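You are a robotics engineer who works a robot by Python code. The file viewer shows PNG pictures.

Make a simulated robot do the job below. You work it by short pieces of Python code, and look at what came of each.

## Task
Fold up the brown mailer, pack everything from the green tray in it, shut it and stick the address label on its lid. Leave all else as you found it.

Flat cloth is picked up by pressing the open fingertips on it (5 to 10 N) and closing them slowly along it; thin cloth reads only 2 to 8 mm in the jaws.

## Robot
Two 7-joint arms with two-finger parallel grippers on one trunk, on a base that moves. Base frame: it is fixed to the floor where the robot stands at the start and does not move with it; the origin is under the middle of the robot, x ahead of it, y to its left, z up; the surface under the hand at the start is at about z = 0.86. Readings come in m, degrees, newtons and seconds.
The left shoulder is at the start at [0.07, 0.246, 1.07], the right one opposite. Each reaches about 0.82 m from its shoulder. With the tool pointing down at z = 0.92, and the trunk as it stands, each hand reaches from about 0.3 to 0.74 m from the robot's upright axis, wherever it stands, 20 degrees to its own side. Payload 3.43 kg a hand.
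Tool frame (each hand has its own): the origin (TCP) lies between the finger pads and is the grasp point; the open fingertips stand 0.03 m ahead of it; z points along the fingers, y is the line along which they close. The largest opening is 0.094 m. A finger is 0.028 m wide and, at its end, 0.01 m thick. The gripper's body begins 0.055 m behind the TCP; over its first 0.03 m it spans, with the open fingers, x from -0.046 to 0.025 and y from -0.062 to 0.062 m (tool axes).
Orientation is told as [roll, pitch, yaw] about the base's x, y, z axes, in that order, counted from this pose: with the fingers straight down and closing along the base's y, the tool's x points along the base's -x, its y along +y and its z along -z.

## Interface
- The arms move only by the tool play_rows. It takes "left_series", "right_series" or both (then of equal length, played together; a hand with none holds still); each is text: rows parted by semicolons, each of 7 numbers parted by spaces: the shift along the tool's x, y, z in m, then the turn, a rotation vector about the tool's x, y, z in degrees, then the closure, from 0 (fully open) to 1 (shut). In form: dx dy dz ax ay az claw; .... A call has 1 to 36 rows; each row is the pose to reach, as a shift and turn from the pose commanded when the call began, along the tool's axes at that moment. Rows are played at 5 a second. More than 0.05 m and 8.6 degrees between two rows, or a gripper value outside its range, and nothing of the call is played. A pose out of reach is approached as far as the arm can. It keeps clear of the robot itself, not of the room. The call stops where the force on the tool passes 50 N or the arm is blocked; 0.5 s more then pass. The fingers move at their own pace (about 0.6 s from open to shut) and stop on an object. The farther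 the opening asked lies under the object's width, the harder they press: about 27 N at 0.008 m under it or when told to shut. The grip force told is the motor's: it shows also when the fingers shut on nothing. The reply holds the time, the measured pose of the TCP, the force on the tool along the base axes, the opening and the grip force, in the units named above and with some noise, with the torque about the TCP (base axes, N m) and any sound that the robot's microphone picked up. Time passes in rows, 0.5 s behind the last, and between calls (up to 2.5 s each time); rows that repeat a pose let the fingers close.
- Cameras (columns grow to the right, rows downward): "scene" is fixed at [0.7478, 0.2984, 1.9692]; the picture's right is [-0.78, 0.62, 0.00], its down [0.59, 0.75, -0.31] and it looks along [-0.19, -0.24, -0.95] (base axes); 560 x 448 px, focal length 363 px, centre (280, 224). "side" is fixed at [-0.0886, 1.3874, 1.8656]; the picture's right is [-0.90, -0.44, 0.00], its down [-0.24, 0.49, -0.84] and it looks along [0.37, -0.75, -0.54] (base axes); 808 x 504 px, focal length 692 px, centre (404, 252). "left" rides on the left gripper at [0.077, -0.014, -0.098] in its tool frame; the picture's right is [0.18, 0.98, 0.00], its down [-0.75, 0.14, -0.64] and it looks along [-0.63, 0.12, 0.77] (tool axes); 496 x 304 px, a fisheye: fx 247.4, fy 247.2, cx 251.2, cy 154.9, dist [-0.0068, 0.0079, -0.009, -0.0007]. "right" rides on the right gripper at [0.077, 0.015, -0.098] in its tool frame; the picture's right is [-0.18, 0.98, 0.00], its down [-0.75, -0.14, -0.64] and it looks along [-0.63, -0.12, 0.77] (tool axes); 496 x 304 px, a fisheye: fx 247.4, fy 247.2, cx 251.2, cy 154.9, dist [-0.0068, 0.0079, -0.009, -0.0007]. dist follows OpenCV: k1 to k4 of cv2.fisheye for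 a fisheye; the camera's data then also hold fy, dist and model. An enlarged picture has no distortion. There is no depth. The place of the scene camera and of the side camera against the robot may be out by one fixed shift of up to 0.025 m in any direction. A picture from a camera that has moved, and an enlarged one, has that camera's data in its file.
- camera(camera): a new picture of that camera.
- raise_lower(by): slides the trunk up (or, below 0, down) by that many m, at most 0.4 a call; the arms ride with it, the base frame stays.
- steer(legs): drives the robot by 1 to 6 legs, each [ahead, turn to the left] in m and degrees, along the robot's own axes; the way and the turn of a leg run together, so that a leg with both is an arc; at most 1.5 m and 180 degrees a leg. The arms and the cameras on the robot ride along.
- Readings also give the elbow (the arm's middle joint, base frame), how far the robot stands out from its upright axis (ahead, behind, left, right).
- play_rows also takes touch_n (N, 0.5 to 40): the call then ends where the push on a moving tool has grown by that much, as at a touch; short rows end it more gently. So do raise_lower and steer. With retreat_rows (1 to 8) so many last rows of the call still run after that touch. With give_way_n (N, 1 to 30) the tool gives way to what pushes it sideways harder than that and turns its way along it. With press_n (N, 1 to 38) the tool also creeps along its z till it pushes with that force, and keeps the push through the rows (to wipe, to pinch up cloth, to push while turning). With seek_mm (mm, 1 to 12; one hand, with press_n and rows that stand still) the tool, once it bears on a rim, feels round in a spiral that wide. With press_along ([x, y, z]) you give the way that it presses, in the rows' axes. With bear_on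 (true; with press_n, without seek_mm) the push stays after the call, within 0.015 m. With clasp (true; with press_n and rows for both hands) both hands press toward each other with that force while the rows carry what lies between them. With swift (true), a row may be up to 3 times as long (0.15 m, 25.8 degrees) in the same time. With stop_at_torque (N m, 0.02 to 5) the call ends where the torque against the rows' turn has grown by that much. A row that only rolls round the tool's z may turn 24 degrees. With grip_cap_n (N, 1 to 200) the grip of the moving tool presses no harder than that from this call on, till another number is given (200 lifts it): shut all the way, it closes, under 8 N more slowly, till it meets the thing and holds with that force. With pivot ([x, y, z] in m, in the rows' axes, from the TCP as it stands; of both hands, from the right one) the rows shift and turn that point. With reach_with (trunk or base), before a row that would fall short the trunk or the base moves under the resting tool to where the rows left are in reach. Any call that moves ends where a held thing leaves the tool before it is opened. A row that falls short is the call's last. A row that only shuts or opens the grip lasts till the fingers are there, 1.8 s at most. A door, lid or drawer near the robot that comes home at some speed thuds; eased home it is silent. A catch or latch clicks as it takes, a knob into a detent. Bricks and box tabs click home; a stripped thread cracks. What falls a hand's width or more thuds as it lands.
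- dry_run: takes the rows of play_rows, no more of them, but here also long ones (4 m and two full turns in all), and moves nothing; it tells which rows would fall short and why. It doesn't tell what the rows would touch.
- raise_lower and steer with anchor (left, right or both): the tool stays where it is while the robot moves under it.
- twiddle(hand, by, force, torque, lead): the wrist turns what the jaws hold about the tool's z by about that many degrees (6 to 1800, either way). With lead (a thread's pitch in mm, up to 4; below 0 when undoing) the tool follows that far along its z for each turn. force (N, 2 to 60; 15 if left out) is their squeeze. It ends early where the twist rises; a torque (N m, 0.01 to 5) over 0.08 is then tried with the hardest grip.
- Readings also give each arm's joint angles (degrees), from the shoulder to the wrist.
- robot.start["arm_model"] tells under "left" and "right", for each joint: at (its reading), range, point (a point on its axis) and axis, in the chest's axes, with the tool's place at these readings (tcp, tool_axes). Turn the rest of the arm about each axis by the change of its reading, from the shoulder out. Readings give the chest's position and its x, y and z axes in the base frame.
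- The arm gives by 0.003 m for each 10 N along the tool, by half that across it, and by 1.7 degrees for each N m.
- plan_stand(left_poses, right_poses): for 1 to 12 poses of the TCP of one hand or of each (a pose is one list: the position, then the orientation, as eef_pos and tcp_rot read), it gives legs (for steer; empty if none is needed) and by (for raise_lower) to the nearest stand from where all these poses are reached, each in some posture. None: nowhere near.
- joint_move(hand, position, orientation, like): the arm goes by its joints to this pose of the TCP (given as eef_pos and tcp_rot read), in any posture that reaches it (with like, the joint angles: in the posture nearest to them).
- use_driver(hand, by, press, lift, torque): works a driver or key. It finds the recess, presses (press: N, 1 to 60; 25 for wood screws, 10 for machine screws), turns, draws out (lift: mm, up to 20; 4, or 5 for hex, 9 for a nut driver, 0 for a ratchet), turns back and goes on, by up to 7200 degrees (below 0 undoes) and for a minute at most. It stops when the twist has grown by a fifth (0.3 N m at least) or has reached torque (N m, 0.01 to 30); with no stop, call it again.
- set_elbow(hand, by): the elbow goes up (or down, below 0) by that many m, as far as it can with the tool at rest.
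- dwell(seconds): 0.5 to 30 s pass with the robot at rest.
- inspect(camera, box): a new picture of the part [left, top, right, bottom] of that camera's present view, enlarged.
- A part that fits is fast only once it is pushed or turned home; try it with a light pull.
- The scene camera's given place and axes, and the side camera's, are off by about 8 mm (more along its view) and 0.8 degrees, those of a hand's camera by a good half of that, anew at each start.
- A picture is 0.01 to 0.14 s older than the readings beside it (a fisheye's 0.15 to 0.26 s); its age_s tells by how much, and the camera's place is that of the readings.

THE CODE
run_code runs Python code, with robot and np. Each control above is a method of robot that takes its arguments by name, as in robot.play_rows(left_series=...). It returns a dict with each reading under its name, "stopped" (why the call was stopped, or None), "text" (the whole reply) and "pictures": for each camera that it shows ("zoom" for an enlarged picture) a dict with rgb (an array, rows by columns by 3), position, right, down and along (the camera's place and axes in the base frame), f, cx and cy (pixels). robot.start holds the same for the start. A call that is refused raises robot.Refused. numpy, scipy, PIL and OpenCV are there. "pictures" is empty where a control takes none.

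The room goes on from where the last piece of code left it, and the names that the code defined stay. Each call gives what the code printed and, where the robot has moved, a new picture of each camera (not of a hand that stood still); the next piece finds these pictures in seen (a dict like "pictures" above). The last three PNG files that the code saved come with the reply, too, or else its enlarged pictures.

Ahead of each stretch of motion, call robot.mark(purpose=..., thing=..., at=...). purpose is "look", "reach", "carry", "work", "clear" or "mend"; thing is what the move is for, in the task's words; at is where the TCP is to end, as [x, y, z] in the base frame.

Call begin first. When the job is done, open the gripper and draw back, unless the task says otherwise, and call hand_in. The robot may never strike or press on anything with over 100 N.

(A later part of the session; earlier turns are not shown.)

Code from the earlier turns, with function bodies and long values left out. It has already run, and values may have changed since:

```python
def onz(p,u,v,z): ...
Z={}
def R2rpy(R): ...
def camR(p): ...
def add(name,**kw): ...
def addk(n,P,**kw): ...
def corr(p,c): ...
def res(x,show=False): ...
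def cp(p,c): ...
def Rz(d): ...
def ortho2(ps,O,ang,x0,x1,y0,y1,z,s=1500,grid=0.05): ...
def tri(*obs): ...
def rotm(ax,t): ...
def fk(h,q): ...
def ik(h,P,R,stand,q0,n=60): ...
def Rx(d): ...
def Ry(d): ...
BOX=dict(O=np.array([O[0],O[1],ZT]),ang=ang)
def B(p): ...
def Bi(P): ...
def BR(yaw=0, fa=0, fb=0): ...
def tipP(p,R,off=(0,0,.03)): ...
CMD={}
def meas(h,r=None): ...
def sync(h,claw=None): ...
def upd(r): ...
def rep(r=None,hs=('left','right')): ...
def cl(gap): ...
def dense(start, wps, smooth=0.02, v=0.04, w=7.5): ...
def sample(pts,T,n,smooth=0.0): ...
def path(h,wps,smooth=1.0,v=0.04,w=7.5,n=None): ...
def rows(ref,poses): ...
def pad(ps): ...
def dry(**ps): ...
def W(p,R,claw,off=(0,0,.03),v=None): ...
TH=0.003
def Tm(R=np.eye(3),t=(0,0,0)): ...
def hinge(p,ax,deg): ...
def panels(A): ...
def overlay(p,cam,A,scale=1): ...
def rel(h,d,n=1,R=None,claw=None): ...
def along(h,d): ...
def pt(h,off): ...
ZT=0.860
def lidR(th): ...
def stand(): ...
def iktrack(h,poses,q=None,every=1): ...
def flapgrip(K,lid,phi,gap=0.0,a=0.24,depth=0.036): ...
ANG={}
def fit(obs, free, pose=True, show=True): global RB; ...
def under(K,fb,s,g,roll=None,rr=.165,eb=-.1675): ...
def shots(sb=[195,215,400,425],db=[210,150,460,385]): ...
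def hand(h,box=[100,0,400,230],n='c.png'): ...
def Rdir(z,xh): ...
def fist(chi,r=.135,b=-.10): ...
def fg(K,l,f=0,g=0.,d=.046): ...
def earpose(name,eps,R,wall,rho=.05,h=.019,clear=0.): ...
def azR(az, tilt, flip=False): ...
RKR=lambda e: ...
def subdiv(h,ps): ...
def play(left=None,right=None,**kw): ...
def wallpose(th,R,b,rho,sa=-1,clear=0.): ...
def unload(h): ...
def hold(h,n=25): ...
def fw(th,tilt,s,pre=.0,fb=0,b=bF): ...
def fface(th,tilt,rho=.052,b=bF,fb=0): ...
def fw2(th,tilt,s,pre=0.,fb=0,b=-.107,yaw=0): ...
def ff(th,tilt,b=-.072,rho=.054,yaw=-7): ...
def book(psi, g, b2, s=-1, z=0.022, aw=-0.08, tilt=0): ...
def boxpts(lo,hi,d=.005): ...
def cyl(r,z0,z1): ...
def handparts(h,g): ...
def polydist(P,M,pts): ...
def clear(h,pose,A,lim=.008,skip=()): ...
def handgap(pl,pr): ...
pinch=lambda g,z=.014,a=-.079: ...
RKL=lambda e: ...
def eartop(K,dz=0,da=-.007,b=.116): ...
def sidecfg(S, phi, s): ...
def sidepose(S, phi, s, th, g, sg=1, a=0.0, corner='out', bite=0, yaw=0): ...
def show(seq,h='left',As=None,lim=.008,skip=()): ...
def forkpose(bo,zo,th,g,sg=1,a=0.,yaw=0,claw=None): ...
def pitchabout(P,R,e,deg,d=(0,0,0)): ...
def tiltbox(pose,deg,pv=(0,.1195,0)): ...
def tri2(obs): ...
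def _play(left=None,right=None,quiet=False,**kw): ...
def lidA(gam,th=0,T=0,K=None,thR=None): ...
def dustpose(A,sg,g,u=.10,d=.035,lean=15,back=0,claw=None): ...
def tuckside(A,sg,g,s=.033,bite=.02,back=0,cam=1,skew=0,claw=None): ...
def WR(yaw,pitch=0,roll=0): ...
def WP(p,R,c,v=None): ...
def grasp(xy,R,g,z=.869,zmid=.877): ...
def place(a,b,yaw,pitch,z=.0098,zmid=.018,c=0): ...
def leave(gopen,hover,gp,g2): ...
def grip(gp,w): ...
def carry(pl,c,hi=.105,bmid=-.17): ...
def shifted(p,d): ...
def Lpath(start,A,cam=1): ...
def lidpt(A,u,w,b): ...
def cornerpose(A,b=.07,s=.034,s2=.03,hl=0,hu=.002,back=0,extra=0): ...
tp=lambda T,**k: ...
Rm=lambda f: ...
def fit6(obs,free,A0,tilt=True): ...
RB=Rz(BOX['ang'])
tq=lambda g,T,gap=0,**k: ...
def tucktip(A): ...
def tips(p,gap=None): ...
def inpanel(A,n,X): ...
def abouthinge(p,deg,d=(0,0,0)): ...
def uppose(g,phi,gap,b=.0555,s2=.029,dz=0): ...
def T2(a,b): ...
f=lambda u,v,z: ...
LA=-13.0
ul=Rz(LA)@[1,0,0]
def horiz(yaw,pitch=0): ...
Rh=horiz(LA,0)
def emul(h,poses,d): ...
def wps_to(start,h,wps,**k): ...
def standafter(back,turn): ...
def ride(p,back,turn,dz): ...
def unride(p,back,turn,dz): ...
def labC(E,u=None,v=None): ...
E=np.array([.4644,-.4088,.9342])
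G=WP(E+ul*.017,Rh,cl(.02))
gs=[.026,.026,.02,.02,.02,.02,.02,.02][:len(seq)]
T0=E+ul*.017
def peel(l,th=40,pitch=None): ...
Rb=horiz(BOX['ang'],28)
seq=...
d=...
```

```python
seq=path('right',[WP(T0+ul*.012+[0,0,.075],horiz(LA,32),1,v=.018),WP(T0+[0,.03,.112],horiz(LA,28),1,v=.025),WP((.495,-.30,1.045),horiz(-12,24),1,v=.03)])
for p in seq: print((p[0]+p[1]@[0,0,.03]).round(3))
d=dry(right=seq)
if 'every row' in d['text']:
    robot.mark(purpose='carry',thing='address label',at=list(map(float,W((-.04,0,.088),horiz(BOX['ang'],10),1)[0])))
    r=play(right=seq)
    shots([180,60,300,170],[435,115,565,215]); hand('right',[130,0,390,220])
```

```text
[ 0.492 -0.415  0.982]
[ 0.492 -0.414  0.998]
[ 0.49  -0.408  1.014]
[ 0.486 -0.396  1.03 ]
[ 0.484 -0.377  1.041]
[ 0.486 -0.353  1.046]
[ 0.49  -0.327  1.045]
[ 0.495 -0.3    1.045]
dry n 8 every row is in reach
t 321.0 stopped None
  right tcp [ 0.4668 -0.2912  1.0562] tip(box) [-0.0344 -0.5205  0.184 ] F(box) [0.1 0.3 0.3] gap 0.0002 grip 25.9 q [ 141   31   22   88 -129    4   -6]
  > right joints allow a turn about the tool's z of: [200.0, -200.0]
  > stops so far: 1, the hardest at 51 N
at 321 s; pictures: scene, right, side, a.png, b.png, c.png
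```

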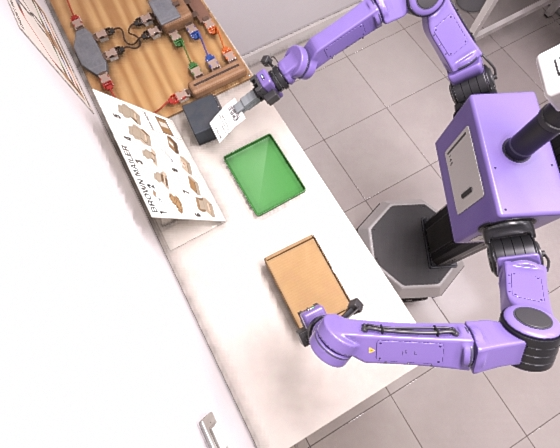

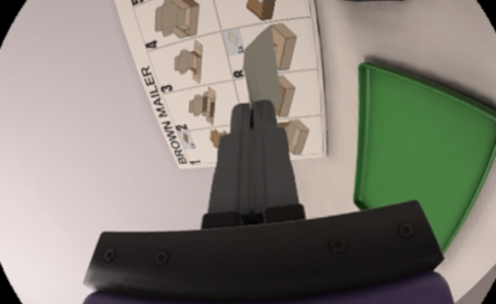

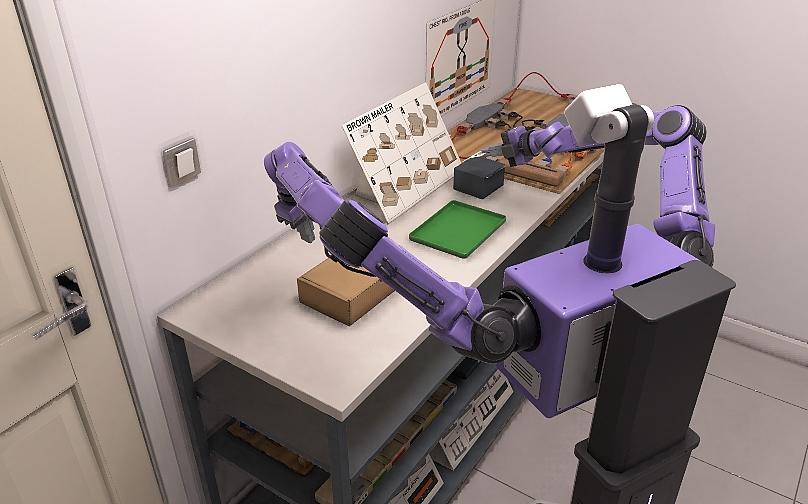

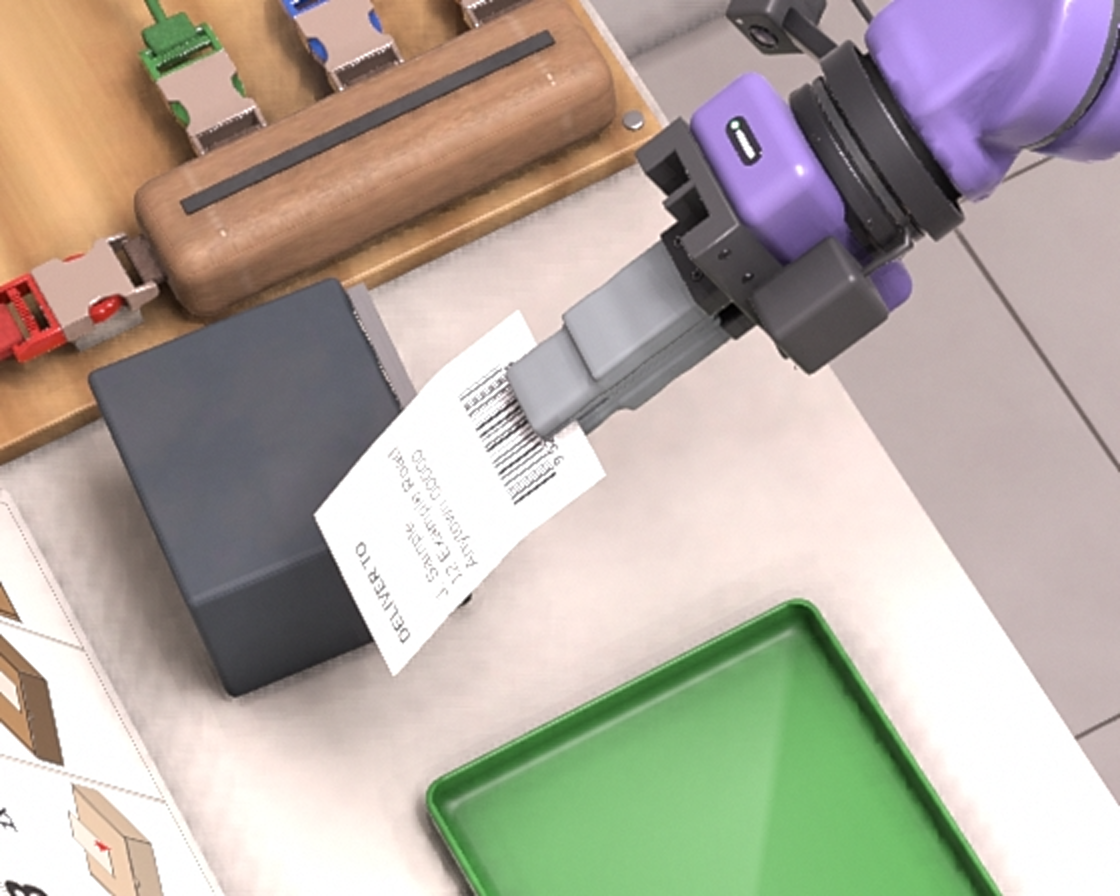

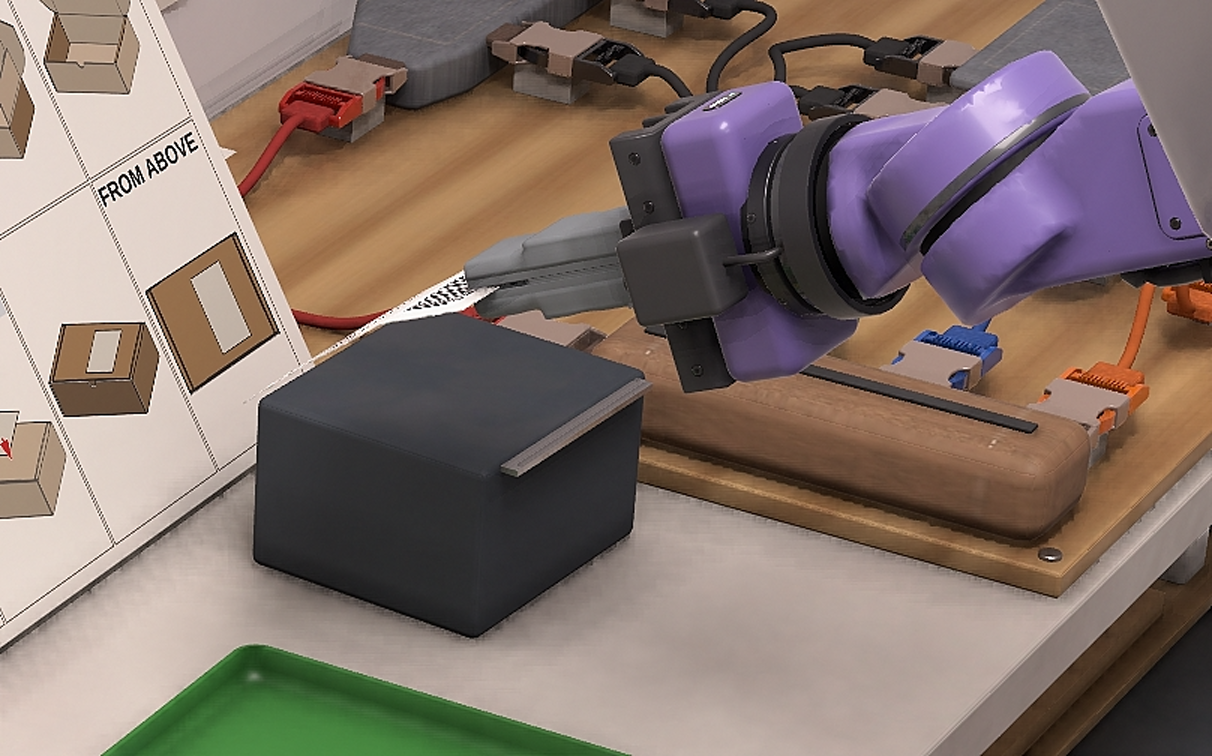

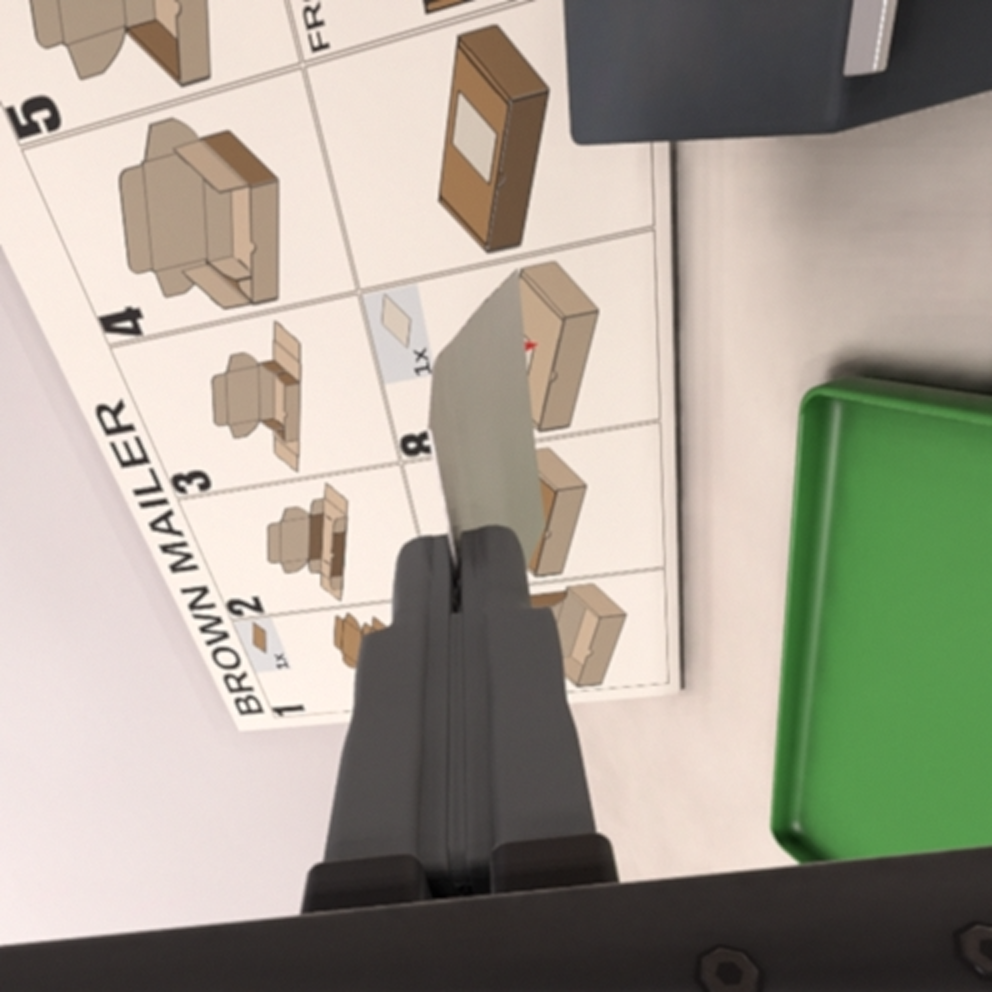

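```python
qa=cp(Z['a'],'scene'); qb=cp(Z['b'],'side'); qr=cp(Z['r'],'right'); P,R=meas('right'); tip=P+R@[0,0,.03]
def loc(X): return (R.T@(X-tip)).round(4)
FR=tri2([(qa,314.5/2,515.5/2),(qr,519.5/2,269.5/2)]); FL=tri2([(qa,395.5/2,673.5/2),(qb,243.5/1.5,402.5/1.5)]); NL=tri2([(qa,605.5/2,475.5/2),(qb,498.5/1.5,288.5/1.5)]); NR=tri2([(qa,520.5/2,311.5/2),(qr,430.5/2,425.5/2)])
for n,(X,e) in (('FR',FR),('FL',FL),('NL',NL),('NR',NR)): print(n,X,loc(X),Rz(-12).T@(X-tip),e)
shots([255,220,385,350],[280,205,425,335])
```

```text
FR [ 0.5643 -0.3498  0.9837] [0.0373 0.0227 0.0976] [ 0.0801 -0.0371 -0.0603] [np.float64(0.8), np.float64(0.8)]
FL [ 0.5791 -0.2755  0.9851] [-0.0384  0.0219  0.0964] [ 0.0792  0.0386 -0.059 ] [np.float64(0.4), np.float64(0.4)]
NL [ 0.483  -0.2607  1.0527] [-0.0332 -0.0006 -0.0198] [-0.018   0.0332  0.0086] [np.float64(7.4), np.float64(7.4)]
NR [ 0.472  -0.3319  1.0478] [ 0.0388  0.0021 -0.0143] [-0.0138 -0.0388  0.0038] [np.float64(0.3), np.float64(0.3)]
at 321 s; pictures: a.png, b.png
```

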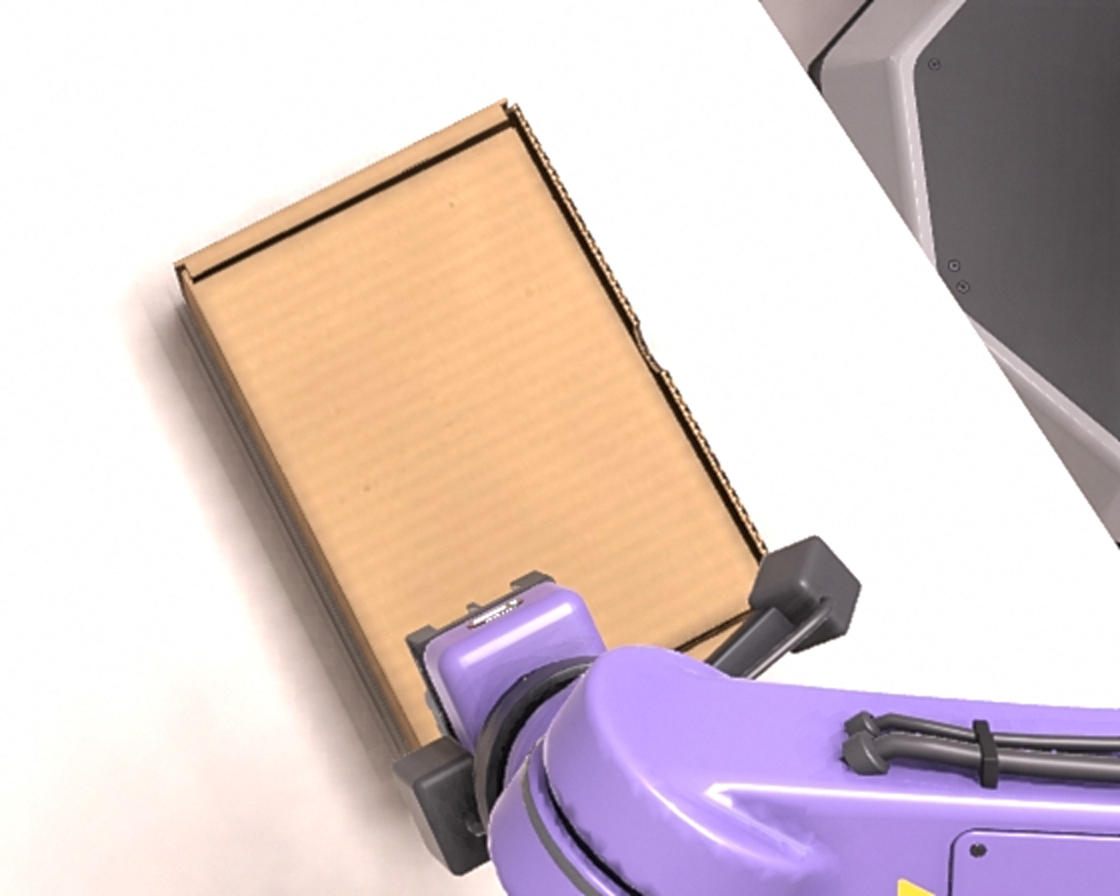

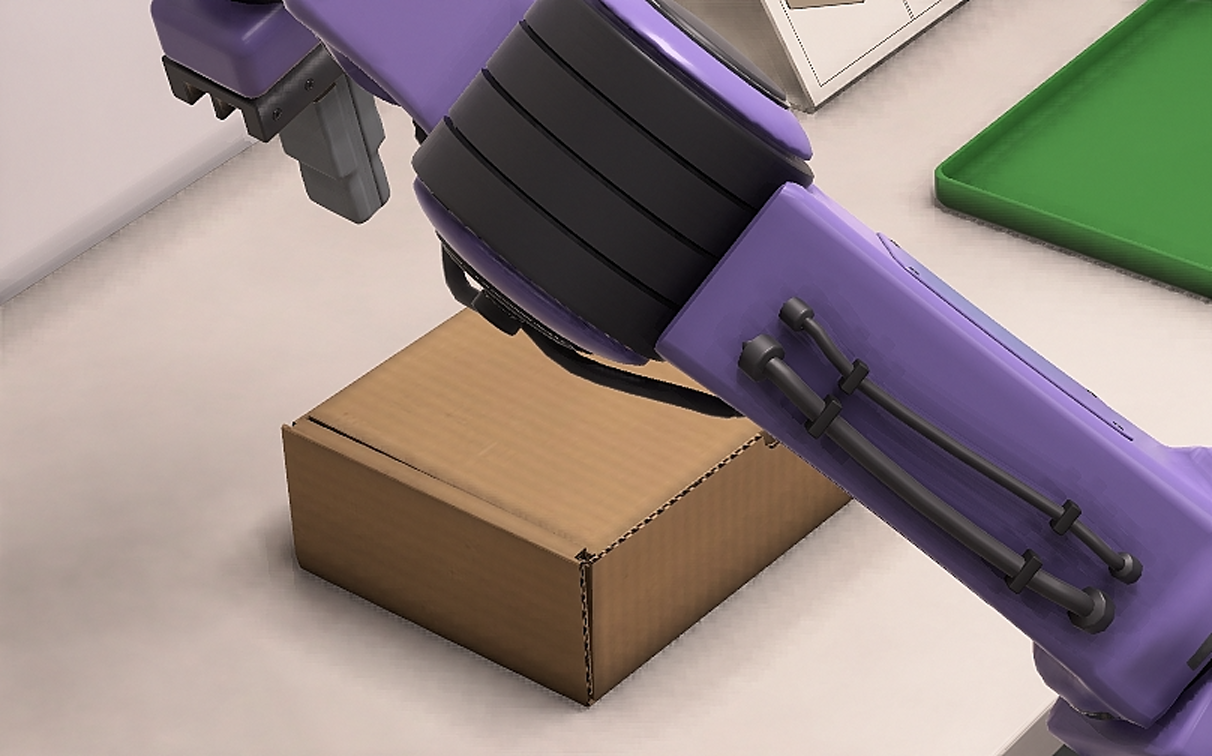

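```python
ANG.update(lidA(-1,90,90))
obs=[(Z['a'],'scene',2,[('lid',.146,-.108,193,283),('lid',.296,-.108,514,127),('SR',.078,-.189,174,263),('SR',-.078,-.189,505,99),('F',-.146,-.116,516,105),('F',-.146,.116,795,604),('SL',-.078,.189,797,617)]),
(Z['b'],'side',1.5,[('F',-.146,.116,592,561),('F',-.077,.116,592,702),('SL',.078,.189,283,426),('SL',.078,.118,297,565),('lid',.146,.108,309,416)])]
fit(obs,['F'])
print('lid top', [lidpt(ANG,u,TH/2,0).round(4) for u in (0,.075,.15)])
Rb=horiz(BOX['ang'],14)
seq=path('right',[WP((.535,-.06,1.03),horiz(-11.5,18),1),W((-.038,-.085,.152),Rb,1),W((-.034,-.015,.136),Rb,1,v=.028),W((-.034,0,.13),Rb,1,v=.012)],v=.042)
far=lambda p:Bi(p[0]+p[1]@[0,.0223,.127])
for p in seq: print(Bi(p[0]+p[1]@[0,0,.03]).round(3),far(p).round(3))
d=dry(right=seq)
if 'every row' in d['text']:
    r=play(right=seq)
    shots([255,220,385,350],[280,185,425,335]); hand('right',[130,0,390,220])
```

```text
O [0.6267 0.2085 0.86  ] ang -10.43 {'K': np.float64(92.5), 'lid': np.float64(88.5), 'dR': 90, 'dL': 90, 'eKL': 90, 'eKR': 90, 'T': 90, 'F': np.float64(86.5), 'eFR': 90, 'eFL': 90, 'SL': 90, 'PL': 90, 'IL': 90, 'SR': 90, 'PR': 90, 'IR': 90}
res mm [1.6 0.3 2.8 1.7 1.  1.3 2.4 0.7 1.6 2.9 2.3 0.5]
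lid top [array([0.0739, 0.    , 0.0719]), array([-0.0011,  0.    ,  0.0706]), array([-0.0761,  0.    ,  0.0693])]
[-0.038 -0.484  0.183] [ 0.042 -0.486  0.124]
[-0.039 -0.444  0.18 ] [ 0.043 -0.445  0.123]
[-0.039 -0.403  0.178] [ 0.043 -0.405  0.122]
[-0.04  -0.363  0.175] [ 0.043 -0.365  0.121]
[-0.041 -0.323  0.173] [ 0.044 -0.325  0.12 ]
[-0.041 -0.283  0.17 ] [ 0.044 -0.284  0.118]
[-0.041 -0.242  0.166] [ 0.045 -0.244  0.116]
[-0.04  -0.202  0.163] [ 0.047 -0.203  0.114]
[-0.039 -0.162  0.159] [ 0.048 -0.163  0.112]
[-0.039 -0.122  0.155] [ 0.049 -0.122  0.109]
[-0.038 -0.087  0.151] [ 0.051 -0.087  0.105]
[-0.036 -0.057  0.146] [ 0.052 -0.057  0.1  ]
[-0.035 -0.032  0.14 ] [ 0.054 -0.032  0.095]
[-0.034 -0.013  0.134] [ 0.055 -0.013  0.089]
[-0.034 -0.     0.13 ] [ 0.055 -0.     0.085]
dry n 15 every row is in reach
t 325.0 stopped None
  right tcp [0.5608 0.2213 0.999 ] tip(box) [-0.038   0.0009  0.1316] F(box) [ 0.6 -0.1  0.7] gap 0.0002 grip 26.1 q [ 113  -14   69   89 -128  -77   42]
  > right joints allow a turn about the tool's z of: [170.0, -40.0]
  > stops so far: 1, the hardest at 51 N
at 325 s; pictures: scene, right, side, a.png, b.png, c.png
```

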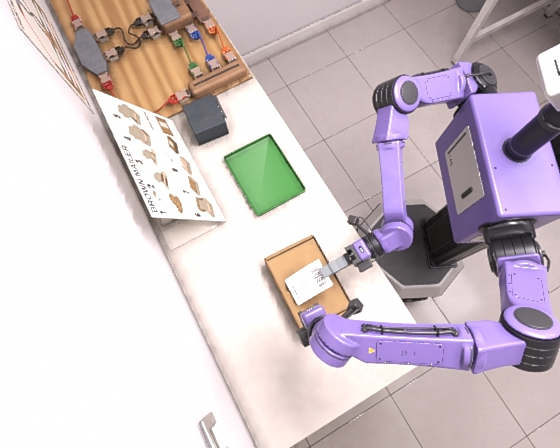

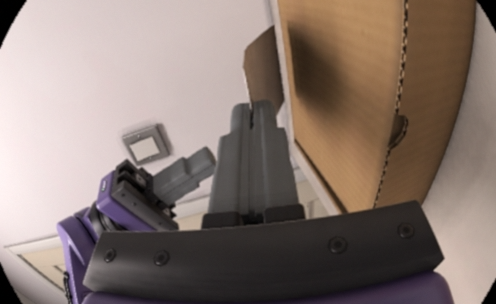

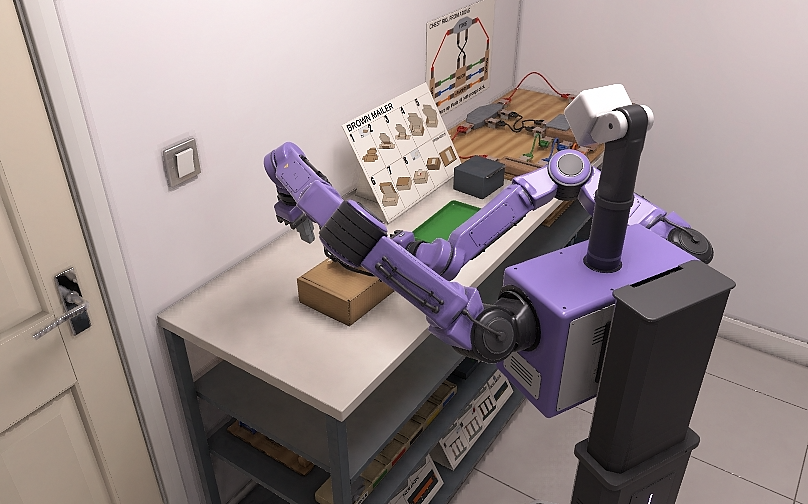

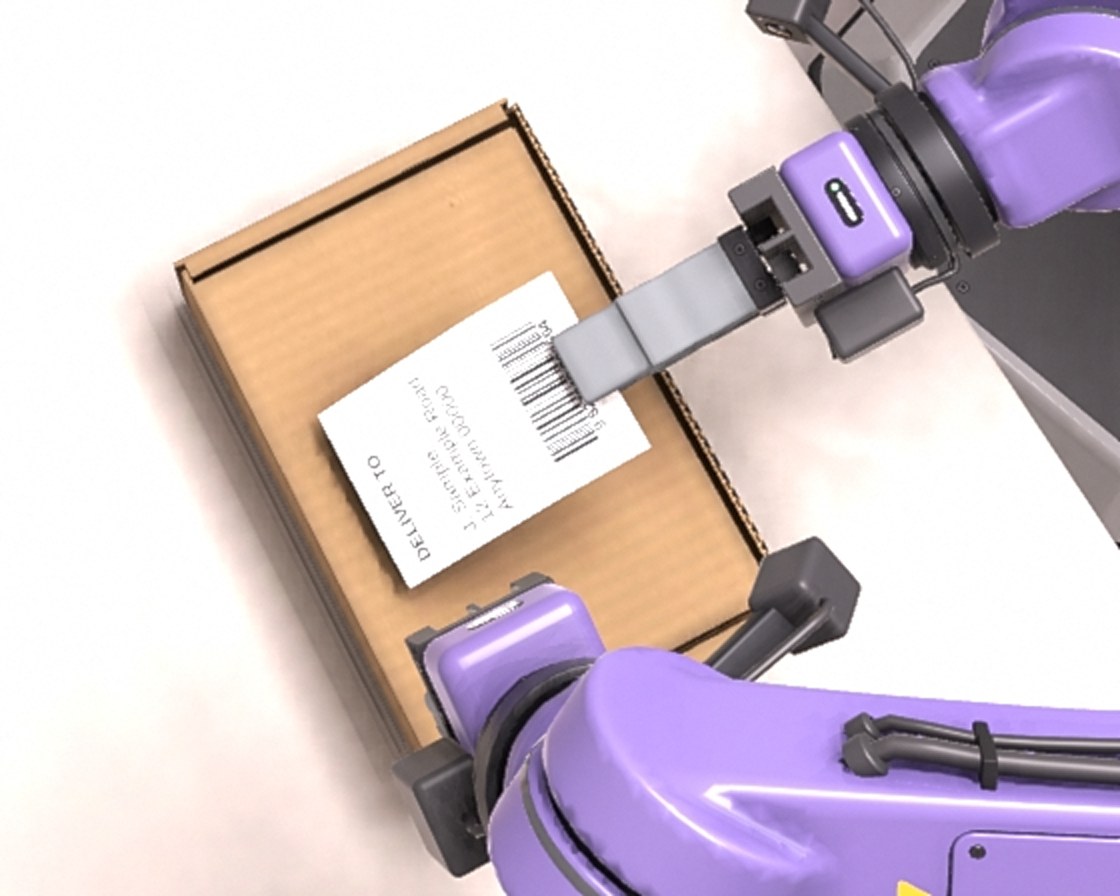

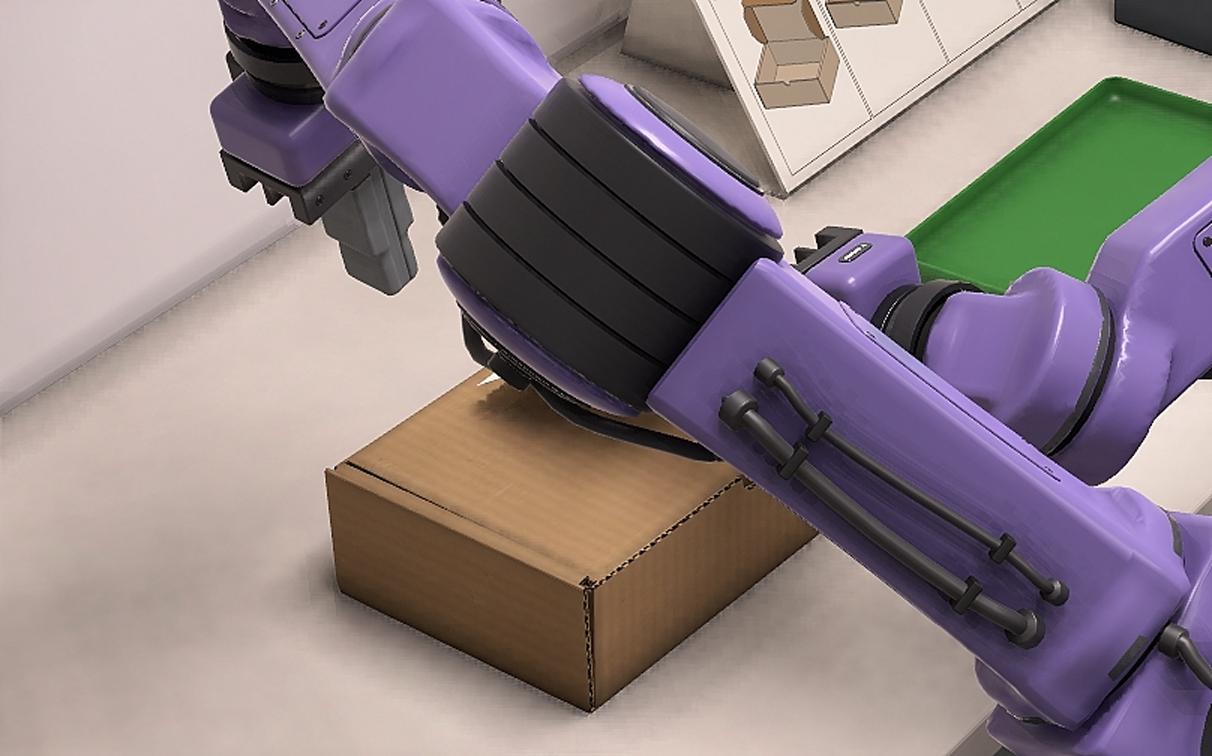

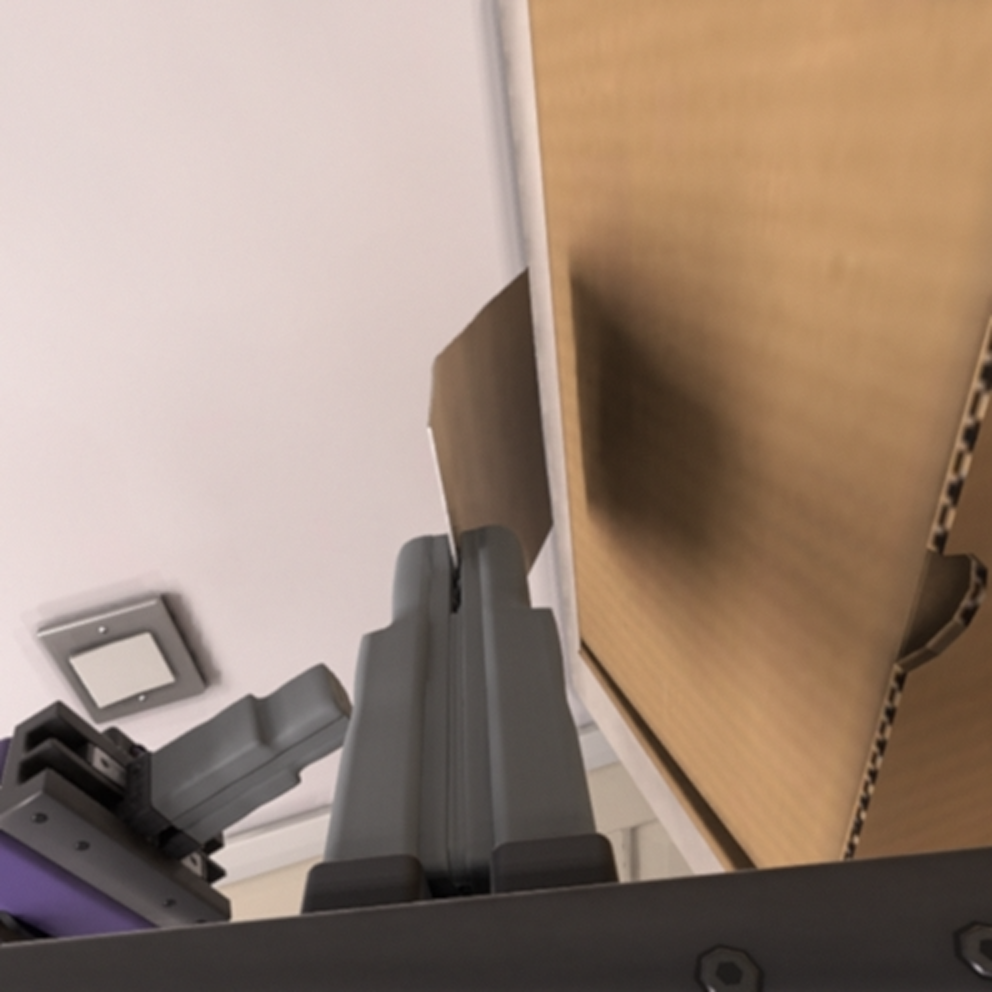

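```python
qa=cp(Z['a'],'scene'); qr=cp(Z['r'],'right')
FR=tri2([(qa,317.5/2,415.5/2),(qr,528.5/2,266.5/2)]); FL=tri2([(qa,411.5/2,588.5/2),(qr,553.5/2,523.5/2)])
print(Bi(FR[0]),FR[1],Bi(FL[0]),FL[1])
sync('right'); sync('left'); print(Bi(CMD['right'][0]+CMD['right'][1]@[0,0,.03]), RB.T@CMD['right'][1])
Rlay=[W(t,horiz(BOX['ang'],f),1) for t,f in (((-.035,0,.124),14),((-.0335,0,.116),14),((-.0365,0,.107),14),((-.0395,0,.098),14),((-.0412,0,.0915),14),((-.0418,0,.088),14))]
Rp=BR(0,0,0)
Lpre=path('left',[W((.043,.03,.12),BR(0,2,-5),1),W((.039,0,.088),Rp,1,v=.016)],v=.025)
print(len(Lpre)); print('gap',handgap(Lpre[-1],Rlay[-1]),handgap(W((.039,0,.07),Rp,1),Rlay[-1]))
print(clear('right',Rlay[-1],ANG,.012))
dry(left=Lpre+[W((.039,0,.07),Rp,1)],right=Rlay); iktrack('left',Lpre,every=3); iktrack('right',Rlay,every=3)
```

```text
[ 0.0542 -0.0356  0.0832] [np.float64(0.2), np.float64(0.2)] [0.0527 0.0412 0.084 ] [np.float64(0.1), np.float64(0.1)]
[-0.038   0.0009  0.1316] [[ 0.0075 -0.2453  0.9694]
 [-1.      0.0016  0.0081]
 [-0.0035 -0.9694 -0.2453]]
7
gap 0.06167820186828057 0.051771810428026394
tip+/lid 8, fin+/F 10, fin+/lid 9, fin+/T 12
dry n 8 every row is in reach
0 [150  37  19  78  -8 -84  53] err 0.0000 elbow [-0.26  0.28  0.4 ] wrist [0.04 0.12 0.37]
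3 [143  28  20  77  -8 -83  58] err 0.0000 elbow [-0.24  0.22  0.4 ] wrist [0.04 0.05 0.34]
6 [137  21  21  73  -7 -84  62] err 0.0000 elbow [-0.23  0.18  0.39] wrist [0.04 0.   0.31]
0 [ 112  -15   69   88 -129  -77   43] err 0.0000 elbow [-0.38 -0.28  0.31] wrist [-0.25 -0.    0.18]
3 [ 110  -16   66   88 -131  -78   46] err 0.0002 elbow [-0.38 -0.28  0.29] wrist [-0.25 -0.    0.15]
5 [ 109  -16   65   89 -132  -79   47] err 0.0000 elbow [-0.38 -0.28  0.29] wrist [-0.26  0.    0.14]
at 325 s; pictures: scene, side
```

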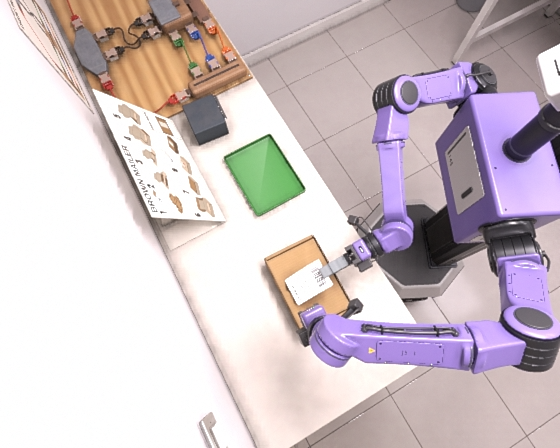

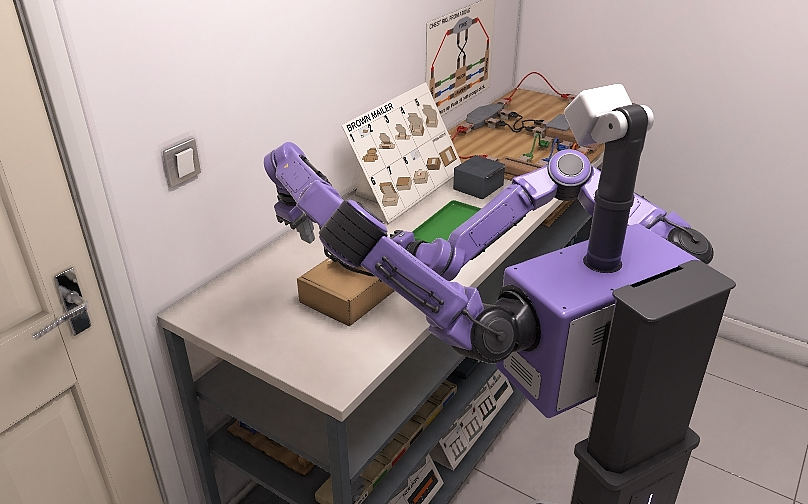

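```python
Rl=horiz(BOX['ang']-.5,14)
Rlay=[W(t,Rl,1) for t in ((-.0365,-.0005,.125),(-.036,-.001,.1185),(-.0385,-.001,.110),(-.041,-.001,.101),(-.0425,-.001,.094),(-.0432,-.001,.0895),(-.0434,-.001,.088))]
robot.mark(purpose='carry',thing='address label',at=list(map(float,Rlay[-1][0])))
r=play(left=Lpre,right=Rlay)
shots([255,220,385,350],[280,185,425,335]); hand('right',[130,0,390,220]); hand('left',[100,0,400,230],'b.png')
```

```text
t 326.9 stopped None
  left tcp [0.6644 0.2021 0.98  ] tip(box) [0.0383 0.0006 0.09  ] F(box) [-0.2 -0.1 -0.6] gap 0.0 grip 21.4 q [138  20  20  73  -6 -84  61]
  right tcp [0.5571 0.22   0.9556] tip(box) [-0.0413 -0.0016  0.0885] F(box) [-0.6  0.3  0.5] gap 0.0002 grip 26.2 q [ 109  -16   65   89 -131  -80   48]
  > left joints allow a turn about the tool's z of: [290.0, -140.0]
  > right joints allow a turn about the tool's z of: [160.0, -30.0]
  > stops so far: 1, the hardest at 51 N
at 327 s; pictures: scene, right, left, side, a.png, c.png, b.png
```

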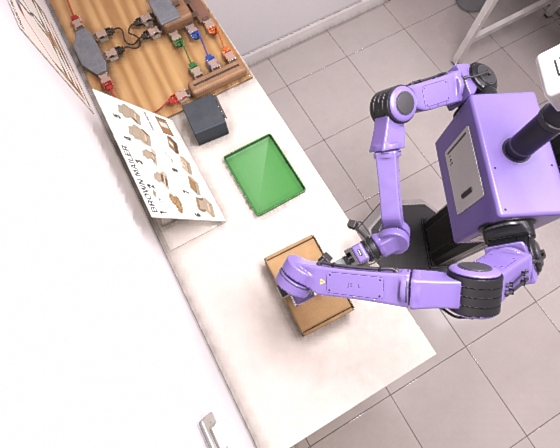

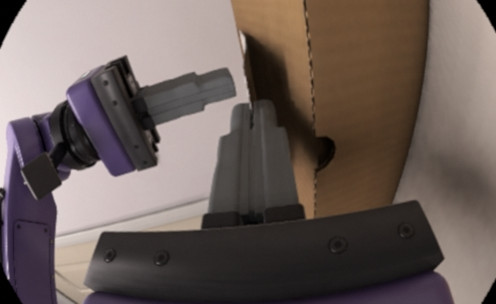

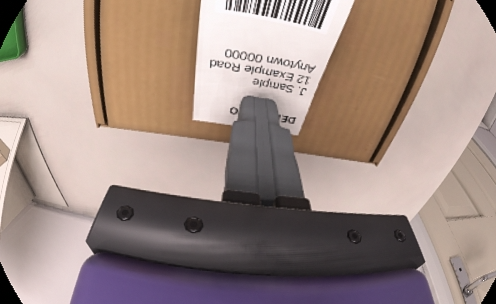

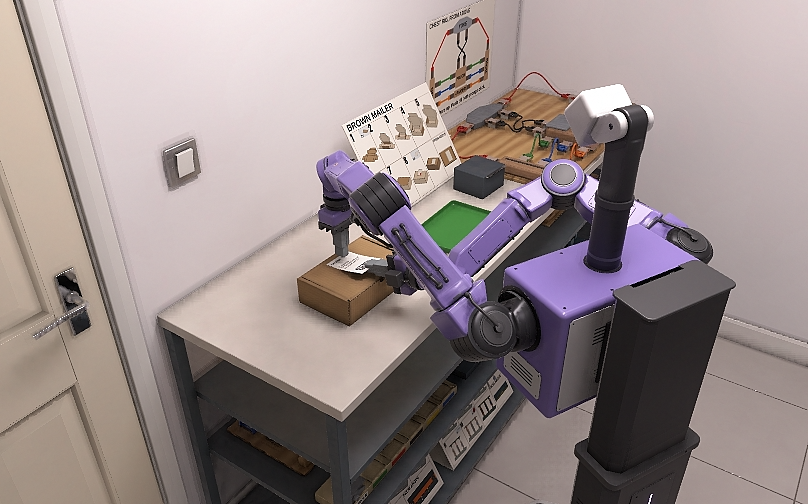

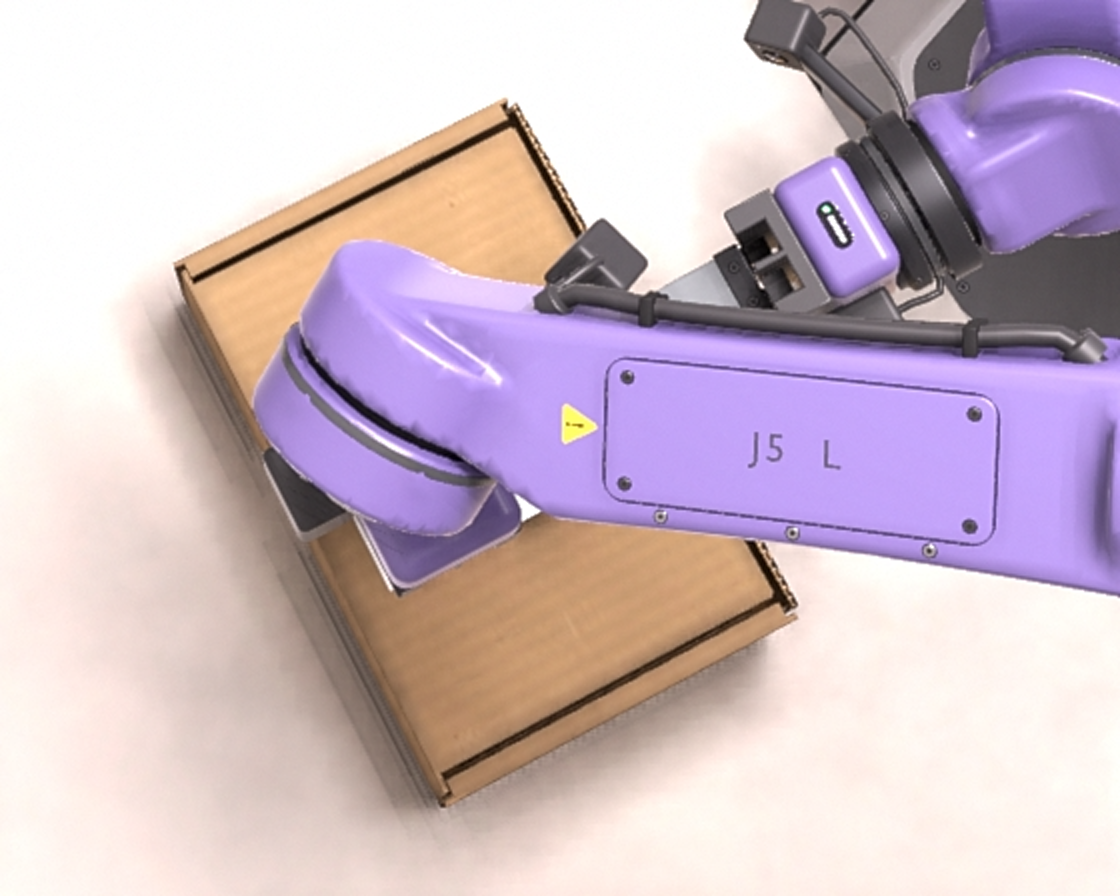

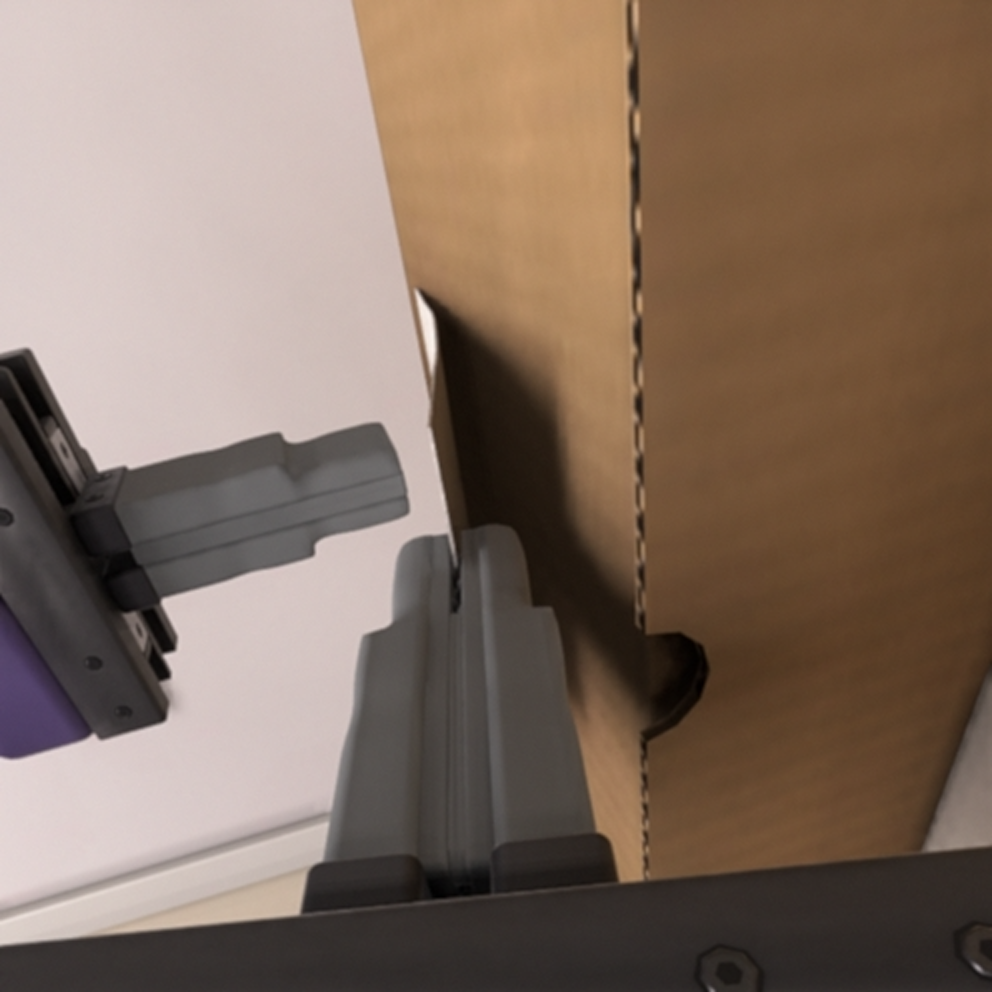

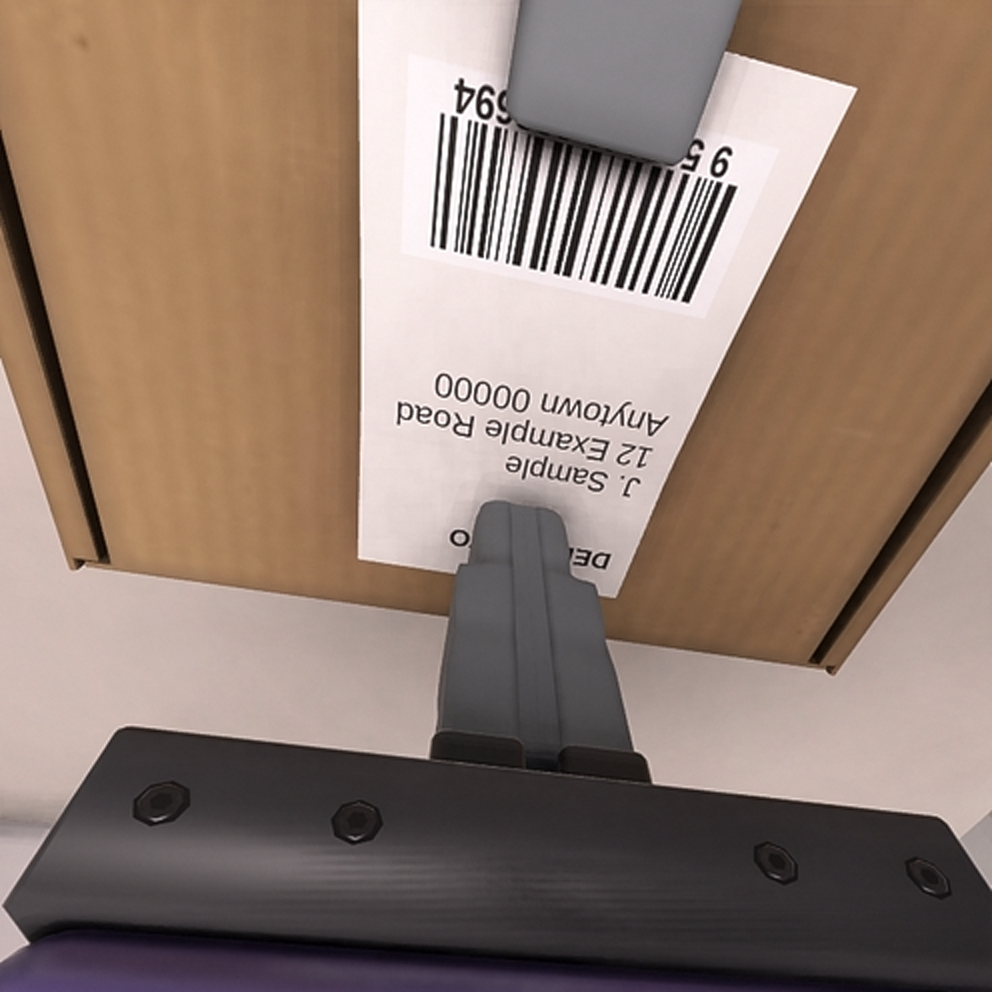

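```python
ql=cp(Z['l'],'left'); print('far corners',[Bi(onz(ql,u/2,v/2,ZT+.072)).round(4) for u,v in ((359,558),(616,598))],'lid corners',[Bi(onz(ql,u/2,v/2,ZT+.072)).round(4) for u,v in ((106,563),(811,662))])
sync('left')
robot.mark(purpose='work',thing='address label',at=list(map(float,W((.039,0,.0715),Rp,1)[0])))
r=play(left=[W((.039,0,.082),Rp,1),W((.039,0,.076),Rp,1),W((.039,0,.0735),Rp,1)])
r=play(left=[W((.039,0,.072),Rp,1)]*3,press_n=6,bear_on=True)
rep(r)
hand('right',[130,0,390,220]); hand('left',[100,0,400,230],'b.png')
```

```text
far corners [array([ 0.0552, -0.0393,  0.072 ]), array([0.056 , 0.0354, 0.072 ])] lid corners [array([ 0.0691, -0.1087,  0.072 ]), array([0.0694, 0.105 , 0.072 ])]
t 328.0 stopped None
  left tcp [0.6644 0.2004 0.9627] tip(box) [ 0.0386 -0.0011  0.0727] F(box) [-0.9 -0.4 -0.5] gap 0.0 grip 21.7 q [136  20  19  74  -7 -82  60]
  > left joints allow a turn about the tool's z of: [270.0, -140.0]
  > stops so far: 1, the hardest at 51 N
t 328.8 stopped None
  left tcp [0.6663 0.2025 0.9616] tip(box) [0.0402 0.0012 0.0716] F(box) [-2.   0.4  8.1] gap 0.0 grip 21.0 q [136  20  19  74  -7 -81  60]
  > left joints allow a turn about the tool's z of: [270.0, -140.0]
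  > stops so far: 1, the hardest at 51 N
t 328.8 stopped None
  left tcp [0.6663 0.2025 0.9616] tip(box) [0.0402 0.0012 0.0716] F(box) [-2.   0.4  8.1] gap 0.0 grip 21.0 q [136  20  19  74  -7 -81  60]
  right tcp [0.5576 0.22   0.9555] tip(box) [-0.0408 -0.0016  0.0884] F(box) [ 2.   0.1 -1.7] gap 0.0002 grip 25.7 q [ 109  -16   65   89 -132  -80   48]
  > left joints allow a turn about the tool's z of: [270.0, -140.0]
  > stops so far: 1, the hardest at 51 N
at 329 s; pictures: scene, left, side, c.png, b.png
```

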